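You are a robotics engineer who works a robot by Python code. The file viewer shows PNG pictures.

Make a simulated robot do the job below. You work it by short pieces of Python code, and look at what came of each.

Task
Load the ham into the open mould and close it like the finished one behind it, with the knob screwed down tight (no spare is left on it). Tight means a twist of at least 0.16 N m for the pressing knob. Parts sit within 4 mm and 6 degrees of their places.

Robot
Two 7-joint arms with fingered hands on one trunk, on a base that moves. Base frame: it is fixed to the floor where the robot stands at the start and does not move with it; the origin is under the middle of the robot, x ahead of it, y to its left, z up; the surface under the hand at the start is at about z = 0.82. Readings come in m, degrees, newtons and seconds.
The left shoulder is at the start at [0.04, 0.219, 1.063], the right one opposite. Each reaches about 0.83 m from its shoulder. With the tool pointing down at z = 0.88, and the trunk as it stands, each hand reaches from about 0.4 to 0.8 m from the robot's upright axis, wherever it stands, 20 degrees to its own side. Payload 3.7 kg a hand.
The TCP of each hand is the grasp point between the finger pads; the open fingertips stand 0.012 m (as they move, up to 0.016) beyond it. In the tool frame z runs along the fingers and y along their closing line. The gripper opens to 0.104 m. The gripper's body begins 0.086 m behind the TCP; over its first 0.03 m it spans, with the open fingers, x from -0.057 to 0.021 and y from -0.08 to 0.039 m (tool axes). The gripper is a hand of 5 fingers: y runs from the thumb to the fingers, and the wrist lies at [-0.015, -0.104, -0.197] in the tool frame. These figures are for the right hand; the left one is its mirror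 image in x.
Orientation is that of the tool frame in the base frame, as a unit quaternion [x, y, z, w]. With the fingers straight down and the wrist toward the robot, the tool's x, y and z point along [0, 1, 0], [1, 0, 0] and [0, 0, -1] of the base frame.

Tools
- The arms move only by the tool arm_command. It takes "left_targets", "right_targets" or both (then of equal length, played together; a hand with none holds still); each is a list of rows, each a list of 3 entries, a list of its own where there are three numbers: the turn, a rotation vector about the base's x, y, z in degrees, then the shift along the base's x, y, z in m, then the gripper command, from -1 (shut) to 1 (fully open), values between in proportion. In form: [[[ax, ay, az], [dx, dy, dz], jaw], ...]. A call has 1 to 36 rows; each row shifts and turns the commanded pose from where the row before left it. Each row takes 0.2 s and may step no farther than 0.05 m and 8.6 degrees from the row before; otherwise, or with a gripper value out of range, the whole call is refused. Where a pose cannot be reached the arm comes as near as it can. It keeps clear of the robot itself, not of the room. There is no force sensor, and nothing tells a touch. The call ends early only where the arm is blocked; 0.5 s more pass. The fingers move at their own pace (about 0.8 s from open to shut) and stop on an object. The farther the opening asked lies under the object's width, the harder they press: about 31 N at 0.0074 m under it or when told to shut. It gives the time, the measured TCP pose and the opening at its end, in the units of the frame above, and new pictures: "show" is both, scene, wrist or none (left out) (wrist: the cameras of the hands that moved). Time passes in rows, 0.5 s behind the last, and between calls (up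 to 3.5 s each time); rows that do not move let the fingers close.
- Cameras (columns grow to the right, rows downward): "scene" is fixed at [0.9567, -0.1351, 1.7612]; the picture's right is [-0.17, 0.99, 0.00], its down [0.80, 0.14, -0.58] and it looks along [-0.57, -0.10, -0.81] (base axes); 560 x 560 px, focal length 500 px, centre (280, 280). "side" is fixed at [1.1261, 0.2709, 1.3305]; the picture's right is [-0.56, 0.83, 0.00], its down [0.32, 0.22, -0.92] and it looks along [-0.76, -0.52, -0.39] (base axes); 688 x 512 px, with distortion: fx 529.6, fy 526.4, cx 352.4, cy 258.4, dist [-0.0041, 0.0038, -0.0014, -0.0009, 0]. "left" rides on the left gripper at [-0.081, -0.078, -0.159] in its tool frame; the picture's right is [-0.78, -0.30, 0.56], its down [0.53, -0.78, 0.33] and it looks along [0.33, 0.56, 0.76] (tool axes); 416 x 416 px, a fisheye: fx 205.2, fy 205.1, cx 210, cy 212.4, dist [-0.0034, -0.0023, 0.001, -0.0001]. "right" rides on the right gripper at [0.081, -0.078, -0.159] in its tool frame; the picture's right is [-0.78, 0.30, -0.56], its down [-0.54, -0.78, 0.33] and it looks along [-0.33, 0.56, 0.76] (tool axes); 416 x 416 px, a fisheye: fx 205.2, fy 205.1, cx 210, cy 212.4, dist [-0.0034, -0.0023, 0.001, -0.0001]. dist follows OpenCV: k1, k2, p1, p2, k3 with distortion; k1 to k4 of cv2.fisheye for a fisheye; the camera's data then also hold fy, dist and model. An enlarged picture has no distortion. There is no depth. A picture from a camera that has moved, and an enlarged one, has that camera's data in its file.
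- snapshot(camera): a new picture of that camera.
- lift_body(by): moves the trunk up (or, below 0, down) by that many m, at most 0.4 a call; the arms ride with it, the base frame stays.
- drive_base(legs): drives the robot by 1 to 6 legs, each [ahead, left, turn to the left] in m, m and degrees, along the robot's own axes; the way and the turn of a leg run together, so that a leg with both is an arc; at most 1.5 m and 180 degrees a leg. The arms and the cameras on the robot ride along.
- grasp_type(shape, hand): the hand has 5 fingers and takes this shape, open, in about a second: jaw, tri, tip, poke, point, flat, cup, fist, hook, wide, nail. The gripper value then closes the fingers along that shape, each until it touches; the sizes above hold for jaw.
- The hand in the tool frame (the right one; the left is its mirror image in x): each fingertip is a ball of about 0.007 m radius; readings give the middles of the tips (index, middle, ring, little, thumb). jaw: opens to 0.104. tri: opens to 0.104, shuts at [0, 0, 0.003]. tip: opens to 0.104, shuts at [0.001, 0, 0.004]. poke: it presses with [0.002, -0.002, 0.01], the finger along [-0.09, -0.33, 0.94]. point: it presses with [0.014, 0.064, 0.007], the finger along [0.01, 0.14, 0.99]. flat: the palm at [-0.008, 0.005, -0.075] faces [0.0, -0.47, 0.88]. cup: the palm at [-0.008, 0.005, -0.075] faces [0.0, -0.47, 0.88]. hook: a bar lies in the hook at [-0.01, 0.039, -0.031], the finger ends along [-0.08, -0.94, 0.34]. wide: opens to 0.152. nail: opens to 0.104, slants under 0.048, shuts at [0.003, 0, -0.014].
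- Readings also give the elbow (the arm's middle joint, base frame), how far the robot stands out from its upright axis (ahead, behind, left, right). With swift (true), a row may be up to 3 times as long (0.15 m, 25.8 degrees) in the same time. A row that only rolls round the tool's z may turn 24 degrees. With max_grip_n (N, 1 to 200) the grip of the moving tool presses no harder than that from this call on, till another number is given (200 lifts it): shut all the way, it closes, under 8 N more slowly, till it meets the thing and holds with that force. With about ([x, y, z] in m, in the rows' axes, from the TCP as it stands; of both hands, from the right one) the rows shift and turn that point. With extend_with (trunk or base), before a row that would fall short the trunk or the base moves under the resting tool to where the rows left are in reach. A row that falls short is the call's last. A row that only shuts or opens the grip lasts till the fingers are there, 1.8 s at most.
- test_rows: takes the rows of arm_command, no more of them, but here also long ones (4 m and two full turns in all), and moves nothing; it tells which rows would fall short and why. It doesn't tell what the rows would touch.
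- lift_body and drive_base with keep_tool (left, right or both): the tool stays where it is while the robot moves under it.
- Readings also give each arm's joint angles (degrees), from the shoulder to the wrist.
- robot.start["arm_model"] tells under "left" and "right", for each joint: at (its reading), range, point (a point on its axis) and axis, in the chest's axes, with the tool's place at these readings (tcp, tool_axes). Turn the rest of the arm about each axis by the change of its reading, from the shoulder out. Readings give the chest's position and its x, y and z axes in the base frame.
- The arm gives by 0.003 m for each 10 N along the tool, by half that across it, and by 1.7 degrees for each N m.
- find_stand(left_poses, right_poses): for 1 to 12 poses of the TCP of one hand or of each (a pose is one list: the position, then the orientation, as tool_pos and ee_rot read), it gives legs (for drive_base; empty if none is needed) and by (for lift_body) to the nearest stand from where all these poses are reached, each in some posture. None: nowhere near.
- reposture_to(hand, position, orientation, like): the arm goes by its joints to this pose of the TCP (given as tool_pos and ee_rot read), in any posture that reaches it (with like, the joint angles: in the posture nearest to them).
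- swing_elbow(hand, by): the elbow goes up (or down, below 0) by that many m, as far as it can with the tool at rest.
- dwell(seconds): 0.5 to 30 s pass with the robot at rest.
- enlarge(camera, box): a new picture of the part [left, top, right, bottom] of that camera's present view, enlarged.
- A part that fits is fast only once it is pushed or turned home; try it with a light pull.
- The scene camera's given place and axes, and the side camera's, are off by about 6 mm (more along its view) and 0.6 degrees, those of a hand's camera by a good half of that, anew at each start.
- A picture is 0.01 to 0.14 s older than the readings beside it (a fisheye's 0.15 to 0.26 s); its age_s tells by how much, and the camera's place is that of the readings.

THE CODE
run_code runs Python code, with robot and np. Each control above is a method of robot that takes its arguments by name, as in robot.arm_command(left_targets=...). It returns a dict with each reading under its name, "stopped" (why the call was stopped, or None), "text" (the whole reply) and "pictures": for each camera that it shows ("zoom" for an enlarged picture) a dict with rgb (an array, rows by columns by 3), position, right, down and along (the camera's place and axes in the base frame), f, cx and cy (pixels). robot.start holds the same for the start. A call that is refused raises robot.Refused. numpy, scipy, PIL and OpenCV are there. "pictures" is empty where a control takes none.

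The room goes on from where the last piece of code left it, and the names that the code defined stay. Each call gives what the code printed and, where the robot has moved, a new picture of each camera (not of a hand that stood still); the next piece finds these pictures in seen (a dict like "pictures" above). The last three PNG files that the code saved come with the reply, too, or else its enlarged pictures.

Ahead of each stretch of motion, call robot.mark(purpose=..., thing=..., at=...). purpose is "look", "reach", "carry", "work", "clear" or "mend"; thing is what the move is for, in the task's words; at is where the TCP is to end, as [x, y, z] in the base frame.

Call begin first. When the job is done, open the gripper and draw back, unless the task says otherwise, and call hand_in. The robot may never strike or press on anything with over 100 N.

Request:
begin()

```text
The code runs in /workdir/runs/start0.
time: 0.0
left_tool_pos: [0.36, -0.0278, 1.0881]
left_ee_rot: [0.707, 0.707, 0.0, 0.0]
left_opening: 0.1036
left_shape: jaw
left_fingertips: [[-0.0066, 0.0575, 0.0033], [0.0111, 0.0592, 0.0047], [0.0277, 0.0596, -0.001], [0.0431, 0.0568, -0.0194], [0.0, -0.0593, 0.0017]]
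left_joint angles: [112.2, 10.0, -65.3, 109.4, 82.6, -115.2, 94.5]
left_elbow: [0.3292, 0.2518, 1.1874]
right_tool_pos: [0.3557, -0.4715, 1.0787]
right_ee_rot: [0.707, 0.707, 0.0, 0.0]
right_opening: 0.1035
right_shape: jaw
right_fingertips: [[0.0058, 0.0575, 0.0029], [-0.0109, 0.0585, 0.0041], [-0.0276, 0.058, 0.0005], [-0.0416, 0.0567, -0.0191], [0.0003, -0.0596, 0.0025]]
right_joint angles: [6.7, 87.8, 40.3, 105.8, 90.8, -100.1, 14.6]
right_elbow: [0.0561, -0.5387, 1.0659]
trunk travel left (down, up): [-0.3, 0.171]
robot x, y, heading: [-0.001, -0.002, -0.2]
stands out: [0.436, 0.399, 0.321, 0.597]
chest position: [0.0003, -0.0026, 1.0622]
chest axes: [[1.0, 0.0, -0.0006], [0.0, 1.0, 0.0022], [0.0006, -0.0022, 1.0]]
at 0 s; pictures: scene, right, left, side
```

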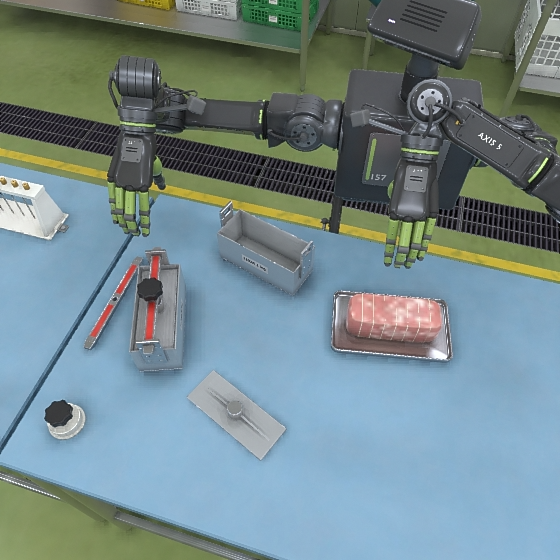

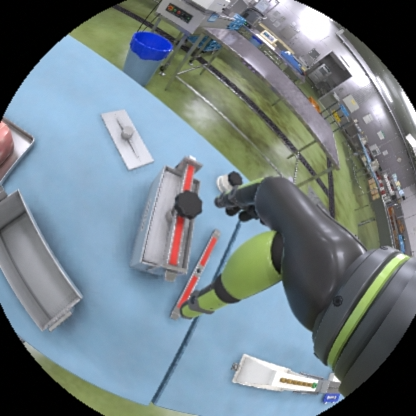

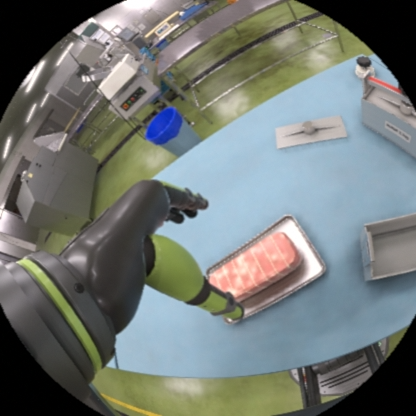

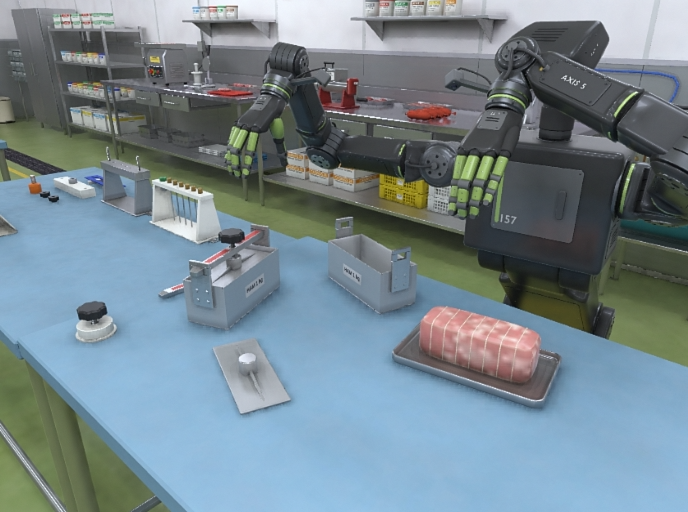

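```python
from PIL import Image
import cv2
print(robot.start.keys())
for k,v in robot.start['pictures'].items():
    print(k,{a:(b if a!='rgb' else b.shape) for a,b in v.items()})
print(robot.start['arm_model'])
Z={}
def zoom(cam,box,name=None):
    r=robot.enlarge(camera=cam,box=box)
    p=r['pictures']['zoom']
    if name:
        Z[name]=p
        Image.fromarray(p['rgb']).save(name+'.png')
    return p
p=zoom('scene',[70,230,220,380],'s_fin')
print({a:(b if a!='rgb' else b.shape) for a,b in p.items()})
p=zoom('side',[150,200,300,350],'d_fin')
p=zoom('side',[310,200,440,330],'d_open')
```

```text
dict_keys(['stopped', 'text', 'time', 'left_tool_pos', 'left_ee_rot', 'left_opening', 'left_shape', 'left_fingertips', 'left_joint angles', 'left_elbow', 'right_tool_pos', 'right_ee_rot', 'right_opening', 'right_shape', 'right_fingertips', 'right_joint angles', 'right_elbow', 'trunk travel left (down, up)', 'robot x, y, heading', 'stands out', 'chest position', 'chest axes', 'pictures', 'arm_model'])
scene {'position': array([ 0.9567, -0.1351,  1.7612]), 'right': array([-0.1682,  0.9858,  0.    ]), 'down': array([ 0.8025,  0.1369, -0.5807]), 'along': array([-0.5724, -0.0977, -0.8141]), 'f': 500.2, 'cx': 280.0, 'cy': 280.0, 'age_s': 0.059, 'rgb': (560, 560, 3)}
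right {'position': array([ 0.2789, -0.3911,  1.2357]), 'right': array([ 0.2948, -0.7767,  0.5567]), 'down': array([-0.7771, -0.5339, -0.3332]), 'along': array([ 0.5559, -0.3344, -0.7609]), 'f': 205.2, 'cx': 210.0, 'cy': 212.4, 'fy': 205.1, 'dist': array([-0.0034, -0.0023,  0.001 , -0.0001]), 'model': 'fisheye', 'age_s': 0.225, 'rgb': (416, 416, 3)}
left {'position': array([ 0.282 , -0.1091,  1.2477]), 'right': array([-0.2991, -0.7743, -0.5576]), 'down': array([-0.7759,  0.5375, -0.3303]), 'along': array([ 0.5554,  0.334 , -0.7616]), 'f': 205.2, 'cx': 210.0, 'cy': 212.4, 'fy': 205.1, 'dist': array([-0.0034, -0.0023,  0.001 , -0.0001]), 'model': 'fisheye', 'age_s': 0.238, 'rgb': (416, 416, 3)}
side {'position': array([1.1261, 0.2709, 1.3305]), 'right': array([-0.5603,  0.8283,  0.    ]), 'down': array([ 0.3204,  0.2167, -0.9222]), 'along': array([-0.7638, -0.5167, -0.3868]), 'f': 529.6, 'cx': 352.4, 'cy': 258.4, 'fy': 526.4, 'dist': array([-0.0041,  0.0038, -0.0014, -0.0009,  0.    ]), 'model': 'radial', 'age_s': 0.096, 'rgb': (512, 688, 3)}
{'left': {'at': [112.21, 10.03, -65.33, 109.39, 82.57, -115.17, 94.52], 'range': [[-66.0, 170.0], [-23.0, 147.0], [-147.0, 147.0], [2.0, 144.0], [-164.0, 164.0], [-115.0, 115.0], [-172.0, 172.0]], 'point': [[0.0393, 0.153, 0.0003], [0.0393, 0.2215, 0.0001], [0.1261, 0.2382, 0.0356], [0.3282, 0.2591, 0.1272], [0.316, 0.1721, 0.1652], [0.2536, -0.0074, 0.2248], [0.2867, -0.0075, 0.1809]], 'axis': [[0.0, -1.0, 0.0022], [-0.3785, 0.0021, 0.9256], [-0.9114, -0.175, -0.3724], [0.4113, -0.4127, -0.8127], [0.3133, 0.9013, -0.2992], [-0.7956, 0.0772, -0.6008], [-0.6025, 0.0025, 0.7981]], 'slides': [False, False, False, False, False, False, False], 'tcp': [0.3582, -0.023, 0.0277], 'tool_axes': [[0.0002, 1.0, -0.0031], [1.0, -0.0001, 0.0008], [0.0008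, -0.0031, -1.0]]}, 'right': {'at': [6.65, 87.84, 40.32, 105.83, 90.79, -100.08, 14.62], 'range': [[-66.0, 170.0], [-23.0, 147.0], [-147.0, 147.0], [2.0, 144.0], [-164.0, 164.0], [-115.0, 115.0], [-172.0, 172.0]], 'point': [[0.0393, -0.1483, 0.0009], [0.0393, -0.2168, 0.0011], [0.0397, -0.3119, -0.0023], [0.0544, -0.5342, 0.0046], [0.1195, -0.5301, 0.0747], [0.2499, -0.4802, 0.2166], [0.2831, -0.4804, 0.1727]], 'axis': [[0.0, -1.0, 0.0022], [-0.9932, -0.0003, -0.1165], [0.0044, -0.9994, -0.0352], [-0.7314, -0.0272, 0.6814], [0.6548, 0.2507, 0.713], [0.2003, -0.9672, 0.1561], [0.6029, -0.0039, -0.7978]], 'slides': [False, False, False, False, False, False, False], 'tcp': [0.3546, -0.4661, 0.0195], 'tool_axes': [[0.0011, 1.0, -0.0041], [1.0, -0.0011, 0.0013], [0.0013, -0.0041, -1.0]]}}
{'position': array([ 0.9567, -0.1351,  1.7612]), 'right': array([-0.1682,  0.9858,  0.    ]), 'down': array([ 0.8025,  0.1369, -0.5807]), 'along': array([-0.5724, -0.0977, -0.8141]), 'f': 1867.5, 'cx': 784.0, 'cy': 186.7, 'age_s': 0.059, 'rgb': (560, 560, 3)}
at 0 s; pictures: s_fin.png, d_fin.png, d_open.png
```

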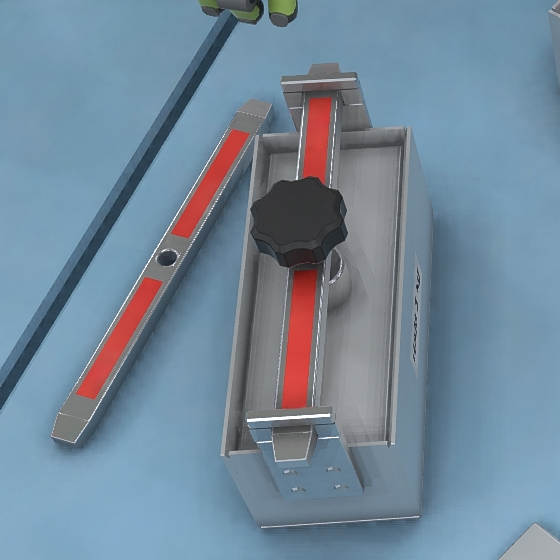

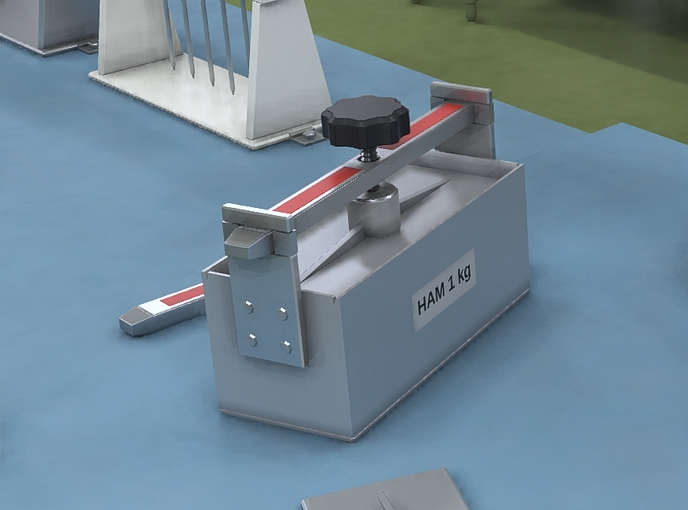

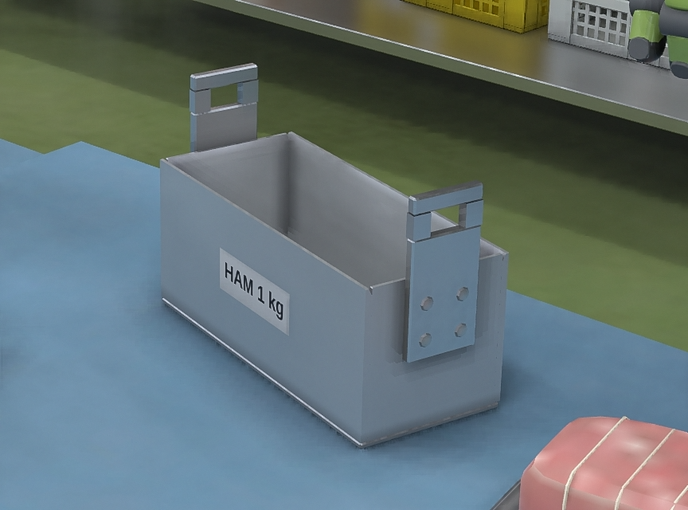

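```python
p=zoom('scene',[205,190,325,310],'s_open')
p=zoom('scene',[175,355,300,480],'s_lid')
p=zoom('scene',[320,255,465,400],'s_ham')
```

```text
at 0 s; pictures: s_open.png, s_lid.png, s_ham.png
```

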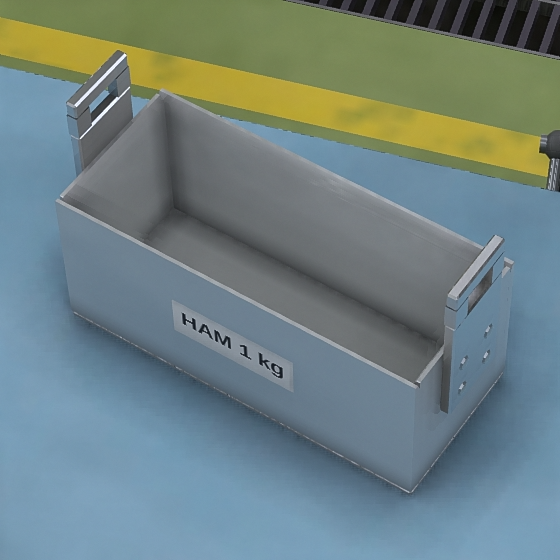

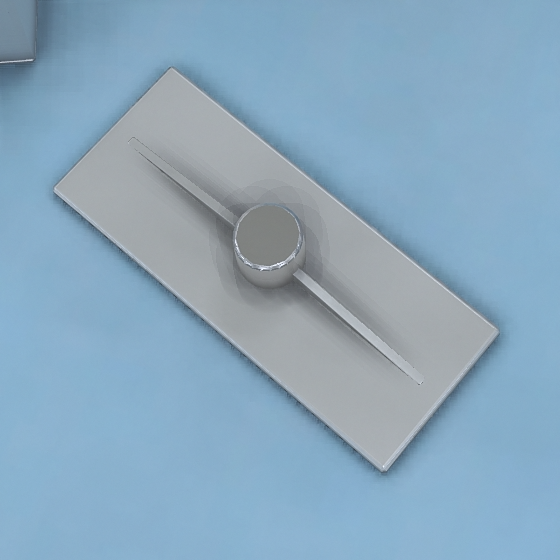

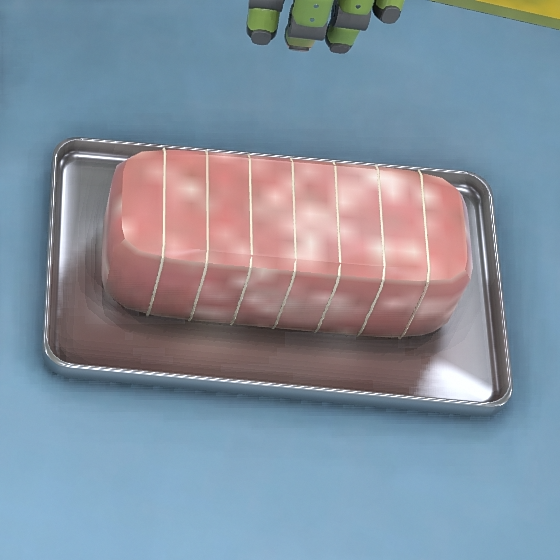

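```python
p=zoom('side',[40,280,155,366],'d_knob')
p=zoom('side',[190,325,320,422],'d_lid')
p=zoom('side',[380,280,575,425],'d_ham')
```

```text
at 0 s; pictures: d_knob.png, d_lid.png, d_ham.png
```

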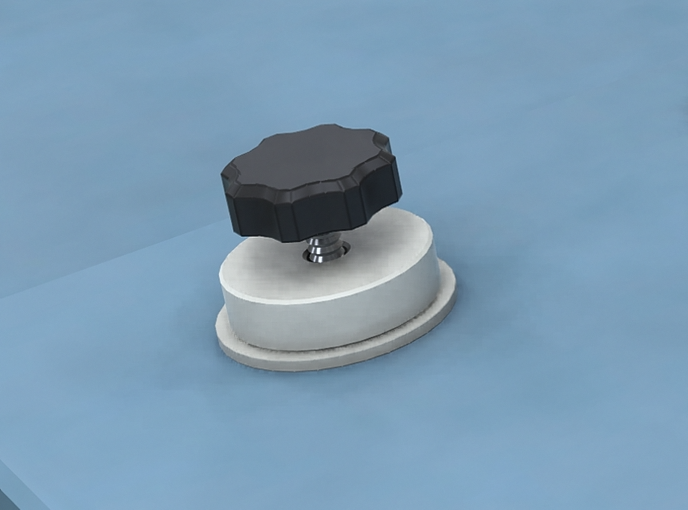

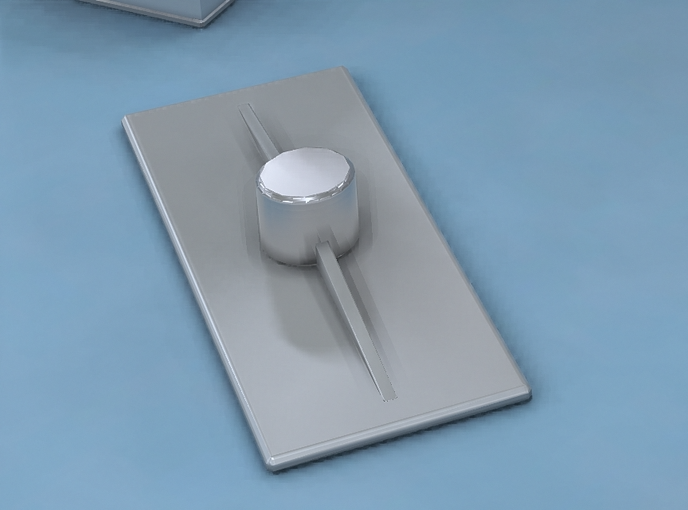

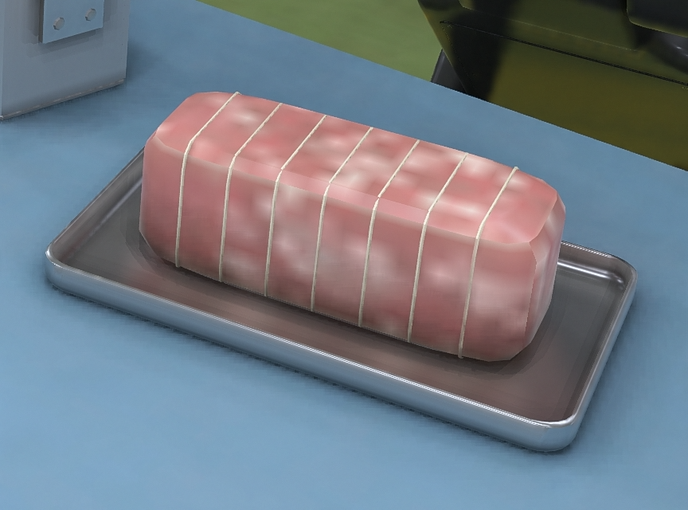

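```python
p=zoom('scene',[20,370,114,464],'s_knob')
p=zoom('scene',[62,250,168,356],'s_bar')
p=zoom('side',[175,210,290,296],'d_fin2')
```

```text
at 0 s; pictures: s_knob.png, s_bar.png, d_fin2.png
```

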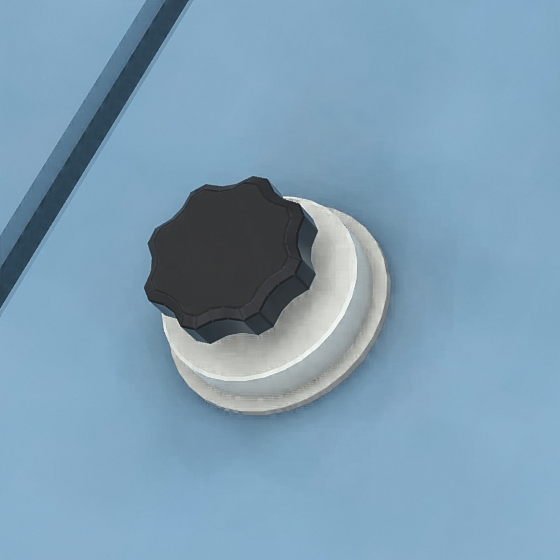

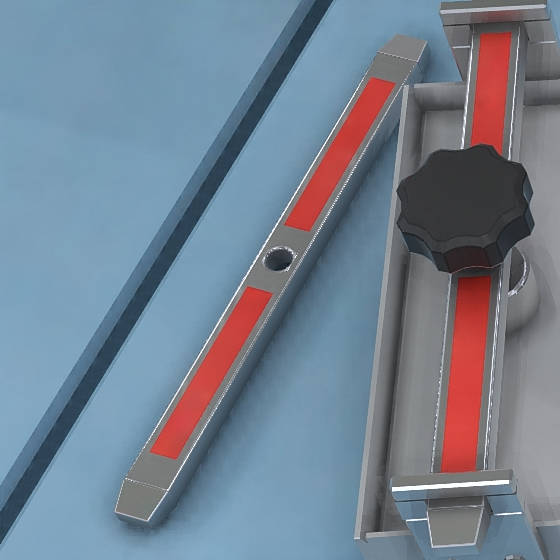

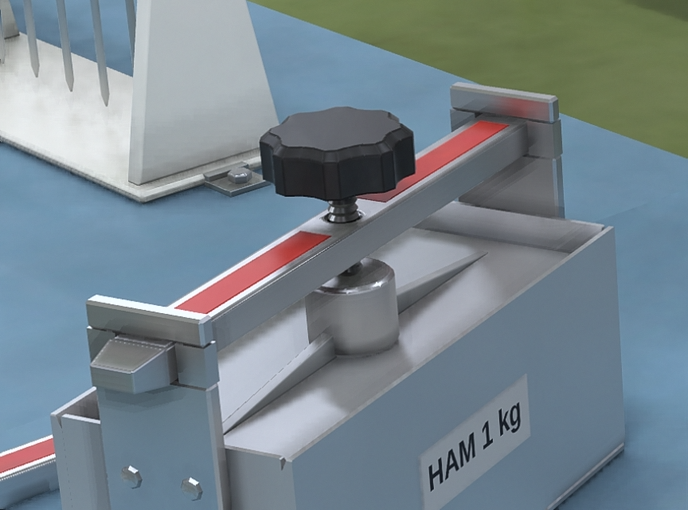

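```python
from scipy.spatial.transform import Rotation as Rot
from scipy.optimize import least_squares
np.set_printoptions(precision=4,suppress=True,linewidth=160)
print({a:(b if a!='rgb' else b.shape) for a,b in Z['d_open'].items()})
def ray(p,uv):
    fx=p['f'];fy=p.get('fy',fx)
    x=(uv[0]-p['cx'])/fx;y=(uv[1]-p['cy'])/fy
    m=p.get('model')
    if m=='fisheye':
        td=np.hypot(x,y);k=p['dist'];t=td
        for _ in range(10):
            t=td/(1+k[0]*t**2+k[1]*t**4+k[2]*t**6+k[3]*t**8)
        d=np.array([x/td*np.sin(t),y/td*np.sin(t),np.cos(t)])
    elif m=='radial':
        K=np.array([[fx,0,p['cx']],[0,fy,p['cy']],[0,0,1]])
        q=cv2.undistortPoints(np.array([[uv]],float),K,np.array(p['dist']))[0,0]
        d=np.array([q[0],q[1],1])
    else: d=np.array([x,y,1])
    R=np.stack([p['right'],p['down'],p['along']],1)
    d=R@d
    return np.array(p['position']),d/np.linalg.norm(d)
def proj(p,X):
    R=np.stack([p['right'],p['down'],p['along']],1)
    c=np.linalg.solve(R,(np.atleast_2d(X)-p['position']).T).T
    fx=p['f'];fy=p.get('fy',fx);m=p.get('model')
    if m=='fisheye':
        r=np.hypot(c[:,0],c[:,1]);t=np.arctan2(r,c[:,2]);k=p['dist']
        td=t*(1+k[0]*t**2+k[1]*t**4+k[2]*t**6+k[3]*t**8)
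        x=c[:,0]/r*td;y=c[:,1]/r*td
    else:
        x=c[:,0]/c[:,2];y=c[:,1]/c[:,2]
        if m=='radial':
            k1,k2,p1,p2,k3=p['dist'];r2=x*x+y*y;s=1+k1*r2+k2*r2**2+k3*r2**3
            x,y=x*s+2*p1*x*y+p2*(r2+2*x*x),y*s+p1*(r2+2*y*y)+2*p2*x*y
    o=np.stack([x*fx+p['cx'],y*fy+p['cy']],1)
    return o[0] if np.ndim(X)==1 else o
def tri(*obs):
    A=np.zeros((3,3));b=np.zeros(3);rs=[]
    for p,uv in obs:
        o,d=ray(p,uv);M=np.eye(3)-np.outer(d,d);A+=M;b+=M@o;rs.append((o,M))
    X=np.linalg.solve(A,b)
    return X,[round(1000*float(np.linalg.norm(M@(X-o))),1) for o,M in rs]
def onz(p,uv,z):
    o,d=ray(p,uv);return o+d*(z-o[2])/d[2]
pairs={
'o_top_FR':(('s_open',(56,202)),('d_open',(161,160))),
'o_top_FL':(('s_open',(417,388)),('d_open',(368,289))),
'o_top_BL':(('s_open',(514,262)),('d_open',(509,252))),
'o_top_BR':(('s_open',(162,91)),('d_open',(289,132))),
'o_bot_FR':(('s_open',(73,313)),('d_open',(163,301))),
'o_bot_FL':(('s_open',(411,492)),('d_open',(362,446))),
'o_bot_BL':(('s_open',(503,374)),('d_open',(499,404))),
'lid1':(('s_lid',(54,190)),('d_lid',(123,118))),
'lid2':(('s_lid',(171,67)),('d_lid',(343,66))),
'lid3':(('s_lid',(499,331)),('d_lid',(531,391))),
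'lid4':(('s_lid',(384,470)),('d_lid',(270,463))),
'boss':(('s_lid',(269,235)),('d_lid',(306,174))),
'knob':(('s_knob',(225,249)),('d_knob',(307,160))),
'fknob':(('s_fin',(297,213)),('d_fin',(365,109))),
'f_top1':(('s_fin',(222,455)),('d_fin',(202,272))),
'f_top2':(('s_fin',(394,445)),('d_fin',(338,297))),
'f_top3':(('s_fin',(411,128)),('d_fin',(524,164))),
'f_bot1':(('s_fin',(259,528)),('d_fin',(220,413))),
'f_bot2':(('s_fin',(421,518)),('d_fin',(353,441))),
}
for k,(a,b) in pairs.items():
    print(k,*tri((Z[a[0]],a[1]),(Z[b[0]],b[1])))
```

```text
{'position': array([1.1261, 0.2709, 1.3305]), 'right': array([-0.5603,  0.8283,  0.    ]), 'down': array([ 0.3204,  0.2167, -0.9222]), 'along': array([-0.7638, -0.5167, -0.3868]), 'f': 2061.8, 'cx': 255.7, 'cy': 228.7, 'age_s': 0.096, 'rgb': (510, 688, 3)}
o_top_FR [ 0.2489 -0.3947  0.9093] [6.2, 6.2]
o_top_FL [ 0.3283 -0.2073  0.9064] [5.1, 5.1]
o_top_BL [ 0.2456 -0.1728  0.9047] [5.7, 5.7]
o_top_BR [ 0.1686 -0.36    0.9089] [6.3, 6.3]
o_bot_FR [ 0.2471 -0.396   0.8199] [5.7, 5.7]
o_bot_FL [ 0.3265 -0.2091  0.8171] [4.4, 4.4]
o_bot_BL [ 0.2466 -0.1734  0.8167] [5.5, 5.5]
lid1 [ 0.6074 -0.3785  0.8264] [2.6, 2.6]
lid2 [ 0.5406 -0.3422  0.8251] [3.1, 3.1]
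lid3 [ 0.6349 -0.1763  0.8199] [2.0, 2.0]
lid4 [ 0.7013 -0.214   0.822 ] [1.0, 1.0]
boss [ 0.6205 -0.2776  0.849 ] [1.9, 1.9]
knob [ 0.6945 -0.5879  0.8828] [2.5, 2.5]
fknob [ 0.4605 -0.4683  0.9793] [4.8, 4.8]
f_top1 [ 0.5699 -0.4872  0.914 ] [3.5, 3.5]
f_top2 [ 0.5494 -0.4031  0.9133] [3.6, 3.6]
f_top3 [ 0.3497 -0.451   0.9122] [5.7, 5.7]
f_bot1 [ 0.5686 -0.4897  0.8244] [3.2, 3.2]
f_bot2 [ 0.5479 -0.4043  0.8242] [3.2, 3.2]
at 0 s; pictures: none, as the robot has not moved
```

```python
p=zoom('right',[0,180,100,340],'r_open')
print({a:(b if a!='rgb' else b.shape) for a,b in p.items()})
p=zoom('right',[115,145,245,325],'r_fin')
p=zoom('right',[90,100,170,180],'r_lid')
```

```text
{'position': array([ 0.2789, -0.3911,  1.2357]), 'right': array([ 0.2948, -0.7767,  0.5567]), 'down': array([-0.7771, -0.5339, -0.3332]), 'along': array([ 0.5559, -0.3344, -0.7609]), 'f': 173.0, 'cx': 370.7, 'cy': 44.9, 'age_s': 0.225, 'rgb': (416, 416, 3)}
at 0 s; pictures: r_open.png, r_fin.png, r_lid.png
```

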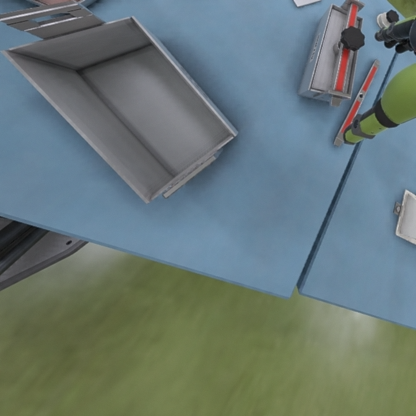

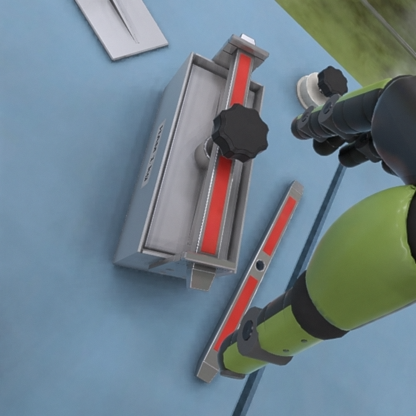

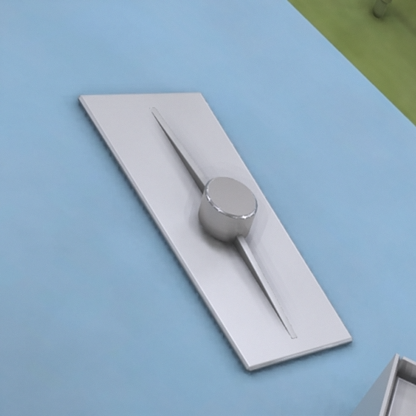

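```python
p=zoom('left',[195,200,335,340],'l_ham')
p=zoom('left',[265,95,355,185],'l_lid')
p=zoom('left',[335,200,416,300],'l_open')
```

```text
at 0 s; pictures: l_ham.png, l_lid.png, l_open.png
```

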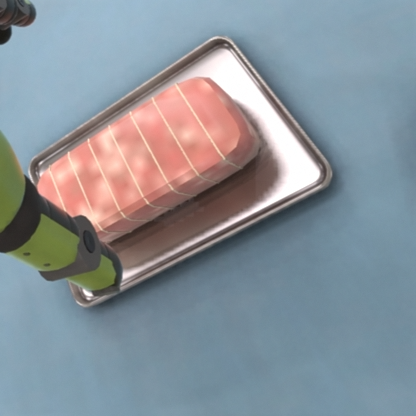

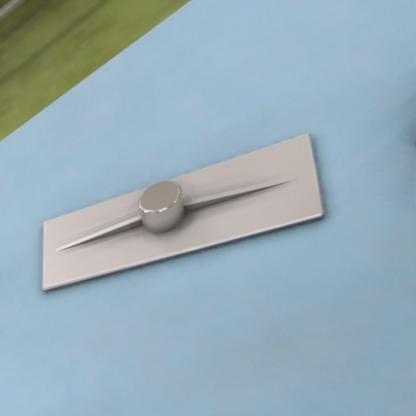

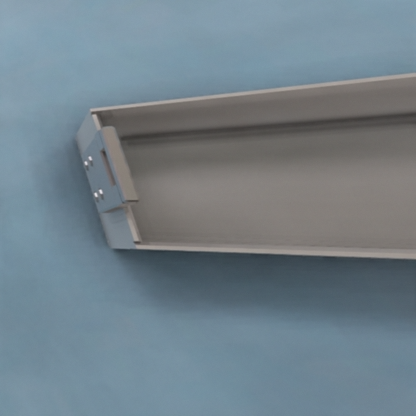

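```python
def tips(r,h):
    R=Rot.from_quat(r[h+'_ee_rot']);return R.apply(np.array(r[h+'_fingertips']))+np.array(r[h+'_tool_pos'])
def draw(p,pts,name,col=(255,0,0),rad=None,lines=None,scale=1):
    im=p['rgb'].copy()
    if scale!=1: im=cv2.resize(im,None,fx=scale,fy=scale,interpolation=cv2.INTER_CUBIC)
    S=16
    def q(X): return tuple(int(round(v)) for v in ((proj(p,X))*scale-0.5)*S)
    for X in pts:
        r=2 if rad is None else rad*p['f']/np.dot(X-p['position'],p['along'])*scale
        cv2.circle(im,q(X),int(r*S),col,1,cv2.LINE_AA,4)
    for a,b in (lines or []):
        cv2.line(im,q(a),q(b),col,1,cv2.LINE_AA,4)
    if name: Image.fromarray(im).save(name+'.png')
    return im
r0=robot.start
a=zoom('scene',[90,160,184,254]);Z['s_rh']=a
b=zoom('scene',[360,190,454,284]);Z['s_lh']=b
c=zoom('side',[190,110,305,196]);Z['d_rh']=c
d=zoom('side',[420,150,535,236]);Z['d_lh']=d
Image.fromarray(np.hstack([draw(a,tips(r0,'right'),None,rad=.007),draw(b,tips(r0,'left'),None,rad=.007)])).save('t1.png')
Image.fromarray(np.hstack([draw(c,tips(r0,'right'),None,rad=.007),draw(d,tips(r0,'left'),None,rad=.007)])).save('t2.png')
for n,h in(('s_rh','right'),('s_lh','left'),('d_rh','right'),('d_lh','left')): print(n,proj(Z[n],tips(r0,h)))
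```

```text
s_rh [[356.8789 439.0752]
 [303.7742 437.0995]
 [248.7638 421.0081]
 [189.4549 368.3313]
 [454.5907 166.0815]]
s_lh [[189.8138 444.4629]
 [251.3523 460.4635]
 [314.6768 457.3438]
 [385.3447 416.9034]
 [227.7231 145.4163]]
d_rh [[319.2837 412.0579]
 [280.9269 409.1959]
 [245.2164 391.3203]
 [213.0421 327.0216]
 [543.1798 341.2885]]
d_lh [[172.7778 380.1712]
 [234.3998 399.4088]
 [297.9192 389.7656]
 [368.3997 325.9246]
 [369.2845 272.7144]]
at 0 s; pictures: t1.png, t2.png
```

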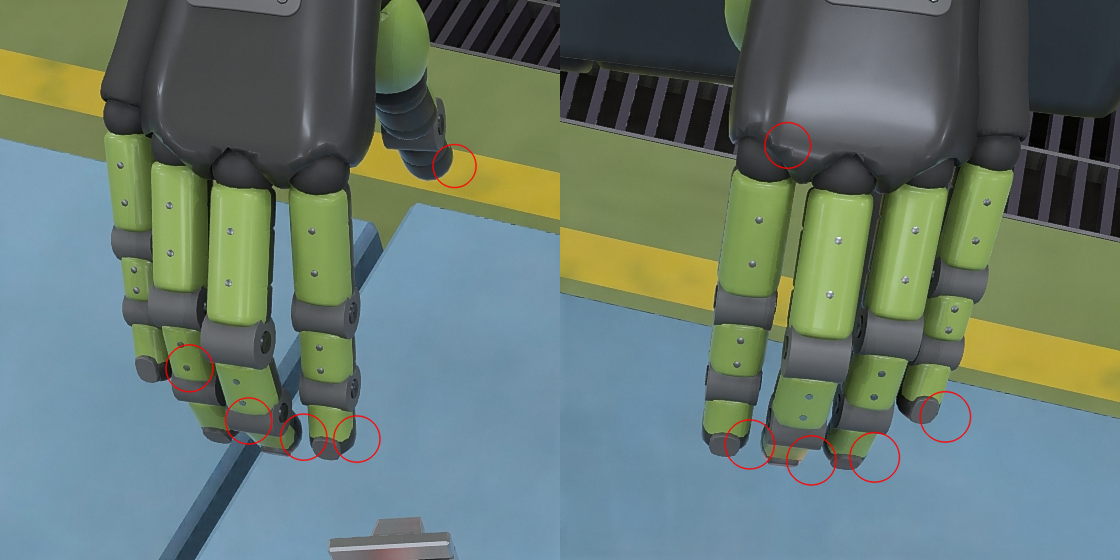

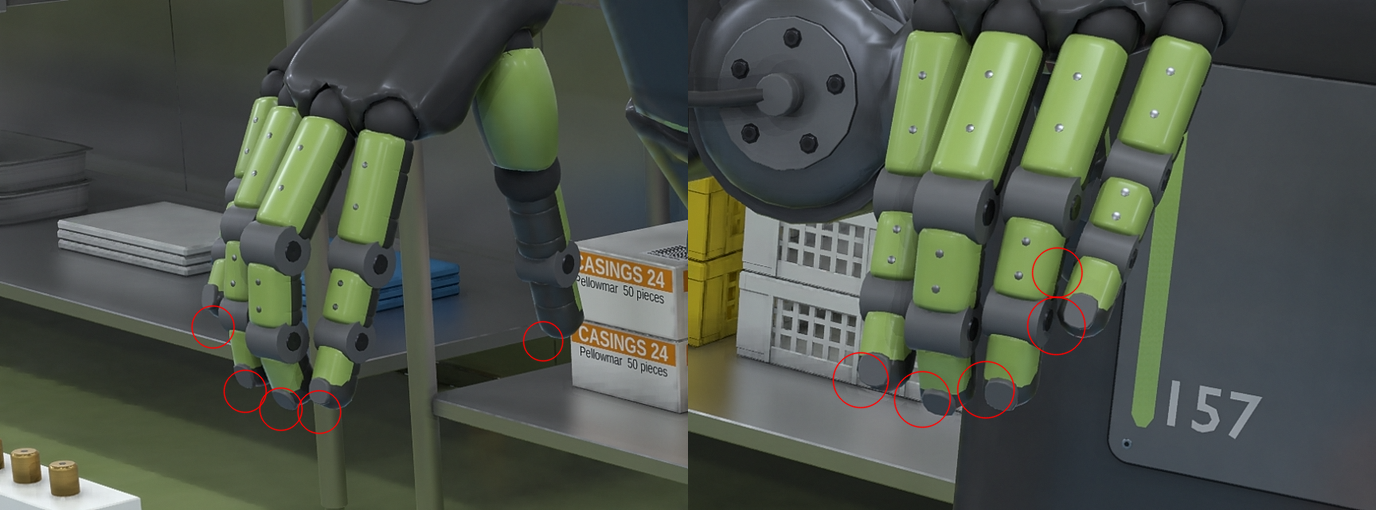

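```python
CAM={'s':'scene','d':'side','r':'right','l':'left'}
def corr(p,e):
    q=dict(p);R=np.stack([p['right'],p['down'],p['along']],1)
    U,_,Vt=np.linalg.svd(R);R=U@Vt
    q['position']=np.array(p['position'])+R@e[:3]
    R2=R@Rot.from_rotvec(e[3:]).as_matrix()
    q['right'],q['down'],q['along']=R2.T
    return q
def fr(x,y,a,u,v,z):
    c,s=np.cos(a),np.sin(a);return np.array([x+c*u-s*v,y+s*u+c*v,z])
P0=dict(z0=.82,L=.204,W=.088,H=.09,ox=.247,oy=-.283,oa=1.17,fx=.46,fy=-.47,fa=.235,lx=.62,ly=-.278,la=1.05,Ll=.19,Wl=.076,tl=.004,hb=.028,kx=.694,ky=-.588,kz=.883,fkz=.979,fku=0,fkv=0,bx=.43,by=-.56,bz=.832)
def mo(P,su,sv,top,w='o'): return fr(P[w+'x'],P[w+'y'],P[w+'a'],su*P['L']/2,sv*P['W']/2,P['z0']+(P['H'] if top else 0.001))
def li(P,su,sv): return fr(P['lx'],P['ly'],P['la'],su*P['Ll']/2,sv*P['Wl']/2,P['z0']+P['tl'])
OBS=[]
def ob(fn,*l,s=1.5):
    for n,uv in l: OBS.append((fn,n,np.array(uv,float),s))
ob(lambda P:mo(P,-1,-1,1),('s_open',(56,202)),('d_open',(161,160)),('r_open',(238,133)))
ob(lambda P:mo(P,1,-1,1),('s_open',(417,388)),('d_open',(368,289)),('r_open',(133,16)),('l_open',(91,109)))
ob(lambda P:mo(P,1,1,1),('s_open',(514,262)),('d_open',(509,252)),('r_open',(3,51)),('l_open',(135,248)))
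ob(lambda P:mo(P,-1,1,1),('s_open',(162,91)),('d_open',(289,132)),('r_open',(147,203)))
ob(lambda P:mo(P,-1,-1,0),('s_open',(73,313)),('d_open',(163,301)))
ob(lambda P:mo(P,1,-1,0),('s_open',(411,492)),('d_open',(362,446)),('l_open',(76,139)))
ob(lambda P:mo(P,1,1,0),('s_open',(503,374)),('d_open',(499,404)),('l_open',(110,247)))
ob(lambda P:li(P,-1,-1),('s_lid',(54,190)),('d_lid',(123,118)),('r_lid',(352,339)),('l_lid',(309,134)))
ob(lambda P:li(P,-1,1),('s_lid',(171,67)),('d_lid',(343,66)),('r_lid',(249,368)),('l_lid',(324,213)))
ob(lambda P:li(P,1,1),('s_lid',(499,331)),('d_lid',(531,391)),('r_lid',(79,96)),('l_lid',(42,288)))
ob(lambda P:li(P,1,-1),('s_lid',(384,470)),('d_lid',(270,463)),('r_lid',(201,93)),('l_lid',(44,221)))
ob(lambda P:np.array([P['lx'],P['ly'],P['z0']+P['hb']]),('s_lid',(269,235)),('d_lid',(306,174)),('r_lid',(231,197)),('l_lid',(161,196)))
ob(lambda P:np.array([P['kx'],P['ky'],P['kz']]),('s_knob',(225,249)),('d_knob',(307,160)),('r_fin',(333,81)))
ob(lambda P:fr(P['fx'],P['fy'],P['fa'],P['fku'],P['fkv'],P['fkz']),('s_fin',(297,213)),('d_fin',(365,109)),('r_fin',(241,131)))
ob(lambda P:mo(P,1,-1,1,'f'),('s_fin',(222,455)),('d_fin',(202,272)),('r_fin',(264,86)))
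ob(lambda P:mo(P,1,1,1,'f'),('s_fin',(394,445)),('d_fin',(338,297)),('r_fin',(193,53)))
ob(lambda P:mo(P,-1,1,1,'f'),('s_fin',(411,128)),('d_fin',(524,164)),('r_fin',(139,252)))
ob(lambda P:mo(P,-1,-1,1,'f'),('s_fin',(254,135)),('r_fin',(236,271)))
ob(lambda P:mo(P,1,-1,0,'f'),('s_fin',(259,528)),('d_fin',(220,413)))
ob(lambda P:mo(P,1,1,0,'f'),('s_fin',(421,518)),('d_fin',(353,441)))
ob(lambda P:mo(P,-1,1,0,'f'),('d_fin',(529,292)),('r_fin',(113,264)))
ob(lambda P:np.array([P['bx'],P['by'],P['bz']]),('s_bar',(279,258)),('r_fin',(260,265)))
tr,tl_=tips(r0,'right'),tips(r0,'left')
for i,l in ((0,[('s_rh',(333,436)),('d_rh',(334,385))]),(1,[('s_rh',(278,433)),('d_rh',(289,386))]),(4,[('s_rh',(430,159)),('d_rh',(560,318))])):
    ob(lambda P,X=tr[i]:X,*l,s=5)
for i,l in ((0,[('s_lh',(166,434)),('d_lh',(198,367))]),(1,[('s_lh',(227,444)),('d_lh',(256,390))]),(2,[('s_lh',(287,446)),('d_lh',(325,383))]),(3,[('s_lh',(361,402)),('d_lh',(396,313))])):
    ob(lambda P,X=tl_[i]:X,*l,s=6)
def solve(P0):
    keys=list(P0)
    def un(x):
        return dict(zip(keys,x[24:])),{c:x[6*i:6*i+6] for i,c in enumerate('sdrl')}
    def res(x):
        P,E=un(x);r=[];cache={}
        for fn,n,uv,s in OBS:
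            if n not in cache: cache[n]=corr(Z[n],E[n[0]])
            r+=list((proj(cache[n],fn(P))-uv)/s)
        for c in 'sdrl':
            k=1 if c in 'sd' else .55
            r+=list(E[c]/(k*np.array([.004,.004,.007,.007,.007,.007])))
        return np.array(r)
    o=least_squares(res,np.r_[np.zeros(24),[P0[k] for k in keys]],loss='soft_l1',f_scale=2,x_scale=.01)
    P,E=un(o.x);sd=np.sqrt(np.diag(np.linalg.pinv(o.jac.T@o.jac)))
    return P,E,o,dict(zip(keys,sd[24:]))
P,E,o,sd=solve(P0)
for k in P: print(k,round(P[k],4),round(sd[k],4))
for c in E: print(c,E[c][:3]*1000,np.degrees(E[c][3:]))
rr=o.fun[:2*len(OBS)].reshape(-1,2)
print(np.sqrt((rr**2).mean()))
for (fn,n,uv,s),r in zip(OBS,rr):
    if np.abs(r).max()>1.5: print(n,uv,r*s)
```

```text
z0 0.8207 0.0013
L 0.2032 0.0006
W 0.087 0.0004
H 0.0882 0.0005
ox 0.2569 0.0013
oy -0.2782 0.0008
oa 1.1598 0.0028
fx 0.4624 0.001
fy -0.4659 0.0011
fa 0.2379 0.0033
lx 0.6251 0.001
ly -0.2722 0.0008
la 1.0474 0.0025
Ll 0.1914 0.0006
Wl 0.0751 0.0004
tl 0.0037 0.0007
hb 0.029 0.0008
kx 0.694 0.0011
ky -0.587 0.0016
kz 0.8744 0.0015
fkz 0.9732 0.0013
fku -0.0009 0.0009
fkv 0.0005 0.0008
bx 0.4169 0.0016
by -0.5905 0.0017
bz 0.8331 0.0024
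s [ 0.6422  0.1215 -1.7376] [-0.1646  0.3918  0.2621]
d [-1.2066  0.0934  8.8388] [-0.265  -0.1962 -0.5192]
r [-2.0329 -0.07   -6.0567] [ 0.0173 -0.1081 -0.0396]
l [-0.5579 -0.422  -4.0014] [ 0.1403 -0.0718 -0.041 ]
0.5601841401999367
r_fin [333.  81.] [ 2.4684 -0.7879]
r_fin [241. 131.] [ 3.02   -0.6895]
at 0 s; pictures: none, as the robot has not moved
```

```python
def C(n): return corr(Z[n],E[n[0]])
def big(n,box,s,name=None):
    im=Image.fromarray(Z[n]['rgb']).crop(box);im=im.resize((im.width*s,im.height*s),Image.BICUBIC)
    if name: im.save(name+'.png')
    return im
Z['d_earL']=zoom('side',[372,238,430,300]); Z['d_earR']=zoom('side',[320,208,370,250]); Z['d_fear']=zoom('side',[180,252,235,315])
for n in ('d_earL','d_earR','d_fear'):
    print(n,Z[n]['f'],Z[n]['rgb'].shape);Image.fromarray(Z[n]['rgb']).save(n+'.png')
```

```text
d_earL 4321.7 (510, 688, 3)
d_earR 6390.1 (510, 688, 3)
d_fear 4254.5 (510, 688, 3)
at 0 s; pictures: d_earL.png, d_earR.png, d_fear.png
```

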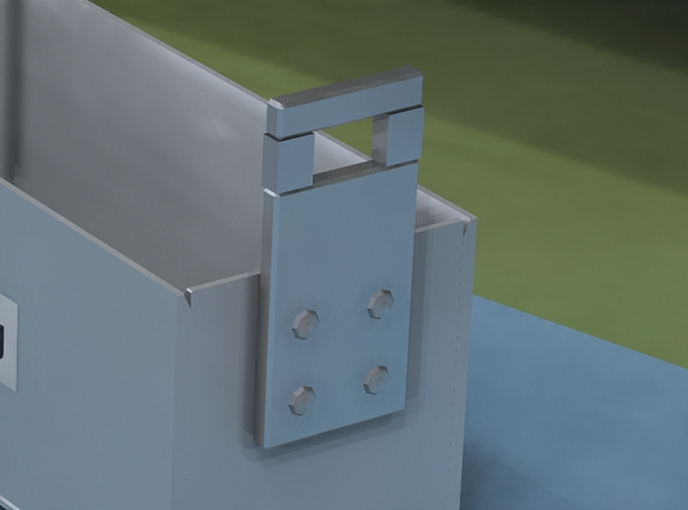

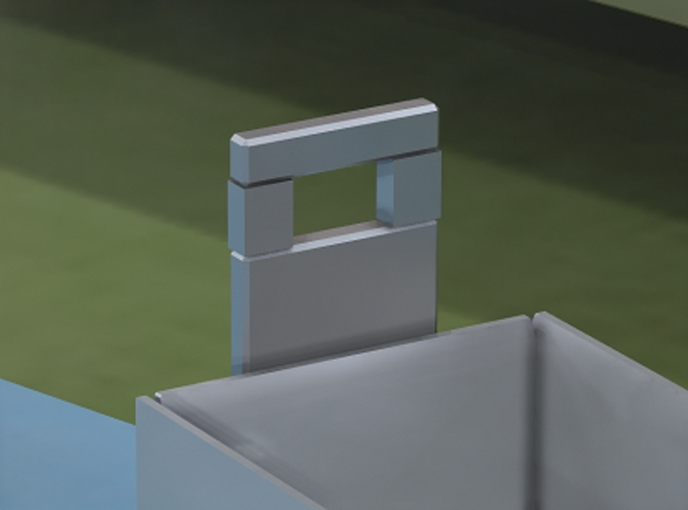

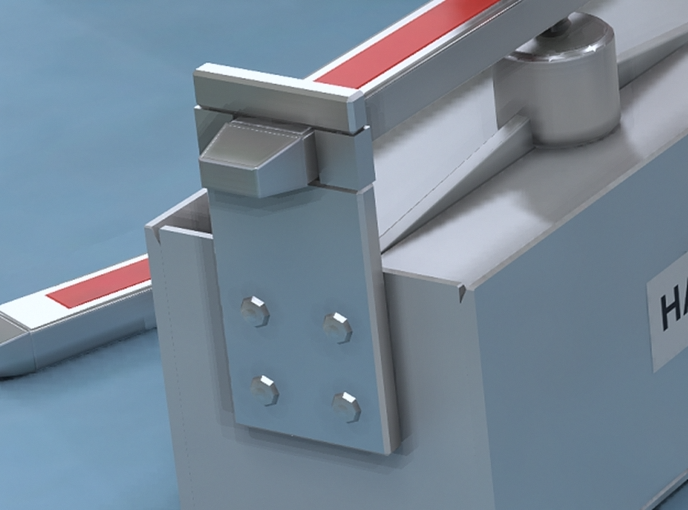

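```python
def loc(X,w='o'):
    a=P[w+'a'];d=X-np.array([P[w+'x'],P[w+'y'],P['z0']]);return np.array([np.cos(a)*d[0]+np.sin(a)*d[1],-np.sin(a)*d[0]+np.cos(a)*d[1],d[2]])
def glo(u,v,z,w='o'): return fr(P[w+'x'],P[w+'y'],P[w+'a'],u,v,z+P['z0'])
def onloc(p,uv,ax,val,w='o'):
    o,d=ray(p,uv);a=loc(o,w);b=loc(o+d,w)-a
    return (a+b*(val-a[ax])/b[ax])*1000
# ear top corners triangulated
for a,b in ((('s_open',(452,298)),('d_earL',(277,106))),(('s_open',(504,239)),('d_earL',(421,74))),(('s_open',(73,107)),('d_earR',(243,140))),(('s_open',(127,54)),('d_earR',(436,105)))):
    X,e=tri((C(a[0]),a[1]),(C(b[0]),b[1]));print('ear',loc(X)*1000,e)
for U in (.1066,.1076):
  print('earL outer at',U)
  for uv in ((279,109),(423,76),(279,141),(423,106),(279,194),(422,158),(314,133),(388,115),(313,185),(386,167),(268,447),(405,408)):
    print(uv,onloc(C('d_earL'),uv,0,U))
print('earL thickness',onloc(C('d_earL'),(265,134),1,-.022),onloc(C('d_earL'),(279,141),1,-.022))
print('earR inner')
for uv in ((245,188),(441,150),(245,254),(441,217),(293,178),(393,159),(293,246),(393,227),(247,143),(438,108)):
    print(uv,onloc(C('d_earR'),uv,0,-.1016))
print('rim',[onloc(C('d_earR'),uv,2,P['H']) for uv in ((137,397),(148,396),(160,393),(524,316),(543,312),(535,316))])
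print('rim',[onloc(C('d_earL'),uv,2,P['H']) for uv in ((178,294),(185,292),(191,291),(187,288),(476,217),(468,220))])
# bar
for nm,a,b in (('red1',(374,78),(298,199)),('red2',(396,82),(289,196))):
    pass
for zb in (.8327,):
  pts=[onz(C('s_bar'),uv,zb) for uv in ((373,78),(396,82),(285,225),(309,230),(249,287),(272,291),(150,454),(177,459),(279,258),(381,53),(418,61),(123,479),(169,489))]
  print(np.array(pts))
  pts2=[onz(C('s_bar'),uv,zb-.003) for uv in ((396,35),(428,41),(114,512),(148,520))]
  print(np.array(pts2))
Z['r_bar']=zoom('right',[165,222,230,325]);Image.fromarray(Z['r_bar']['rgb']).resize((832,832),Image.BICUBIC).save('r_bar.png')
Z['d_bar']=zoom('side',[150,270,205,310]);Image.fromarray(Z['d_bar']['rgb']).save('d_bar.png')
Z['s_fear']=zoom('scene',[120,320,180,380]);Image.fromarray(Z['s_fear']['rgb']).save('s_fear.png')
```

```text
ear [104.8029 -20.4831 131.4456] [0.1, 0.1]
ear [106.9273  20.1325 131.9847] [0.5, 0.5]
ear [-103.3364  -20.5511  132.8749] [0.2, 0.2]
ear [-102.1971   20.3758  133.0416] [0.3, 0.3]
earL outer at 0.1066
(279, 109) [106.6    -21.115  131.5084]
(423, 76) [106.6     20.5098 131.0827]
(279, 141) [106.6    -20.7477 123.4738]
(423, 106) [106.6     20.9947 123.3938]
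(279, 194) [106.6    -20.1339 110.0475]
(422, 158) [106.6     21.541  110.0146]
(314, 133) [106.6    -10.7513 123.3263]
(388, 115) [106.6     10.699  123.2874]
(313, 185) [106.6    -10.3827 110.1525]
(386, 167) [106.6     10.889  110.0393]
(268, 447) [106.6    -20.3671  44.6841]
(405, 408) [106.6     20.4805  44.5751]
earL outer at 0.1076
(279, 109) [107.6    -21.8659 132.0173]
(423, 76) [107.6     19.7024 131.5921]
(279, 141) [107.6    -21.499  123.9936]
(423, 106) [107.6     20.1866 123.9137]
(279, 194) [107.6    -20.8861 110.5855]
(422, 158) [107.6     20.7322 110.5527]
(314, 133) [107.6    -11.5162 123.8463]
(388, 115) [107.6      9.905  123.8074]
(313, 185) [107.6    -11.1481 110.6904]
(386, 167) [107.6     10.0946 110.5773]
(268, 447) [107.6    -21.119   45.3109]
(405, 408) [107.6     19.6731  45.202 ]
earL thickness [102.8036 -22.     124.1343] [108.2667 -22.     124.3402]
earR inner
(245, 188) [-101.6     -20.982   124.3904]
(441, 150) [-101.6      20.8732  124.3004]
(245, 254) [-101.6     -21.0484  111.7258]
(441, 217) [-101.6      20.9887  111.2133]
(293, 178) [-101.6     -10.8672  124.5018]
(393, 159) [-101.6      10.4858  124.382 ]
(293, 246) [-101.6     -10.8913  111.3965]
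(393, 227) [-101.6      10.5563  111.1571]
(247, 143) [-101.6     -20.519   132.8909]
(438, 108) [-101.6      20.1504  132.5576]
rim [array([-102.1622,  -43.5715,   88.1683]), array([-101.5741,  -41.6109,   88.1683]), array([-101.7696,  -38.9915,   88.1683]), array([-101.5525,   39.5574,   88.1683]), array([-101.532 ,   43.7944,   88.1683]), array([-100.4905,   41.331 ,   88.1683])]
rim [array([101.2357, -44.1036,  88.1683]), array([101.1628, -42.0777,  88.1683]), array([101.4265, -40.5659,  88.1683]), array([ 99.5737, -40.4032,  88.1683]), array([101.8752,  42.9931,  88.1683]), array([102.2996,  40.2096,  88.1683])]
[[ 0.3194 -0.5828  0.8327]
 [ 0.3199 -0.5721  0.8327]
 [ 0.4003 -0.5939  0.8327]
 [ 0.4011 -0.5831  0.8327]
 [ 0.4325 -0.5979  0.8327]
 [ 0.4328 -0.5878  0.8327]
 [ 0.5143 -0.6088  0.8327]
 [ 0.5147 -0.5973  0.8327]
 [ 0.4166 -0.5906  0.8327]
 [ 0.3055 -0.5839  0.8327]
 [ 0.3072 -0.5663  0.8327]
 [ 0.5267 -0.6151  0.8327]
 [ 0.528  -0.5954  0.8327]]
[[ 0.2926 -0.5821  0.8297]
 [ 0.2935 -0.5669  0.8297]
 [ 0.5399 -0.6145  0.8297]
 [ 0.5411 -0.6     0.8297]]
at 0 s; pictures: r_bar.png, d_bar.png, s_fear.png
```

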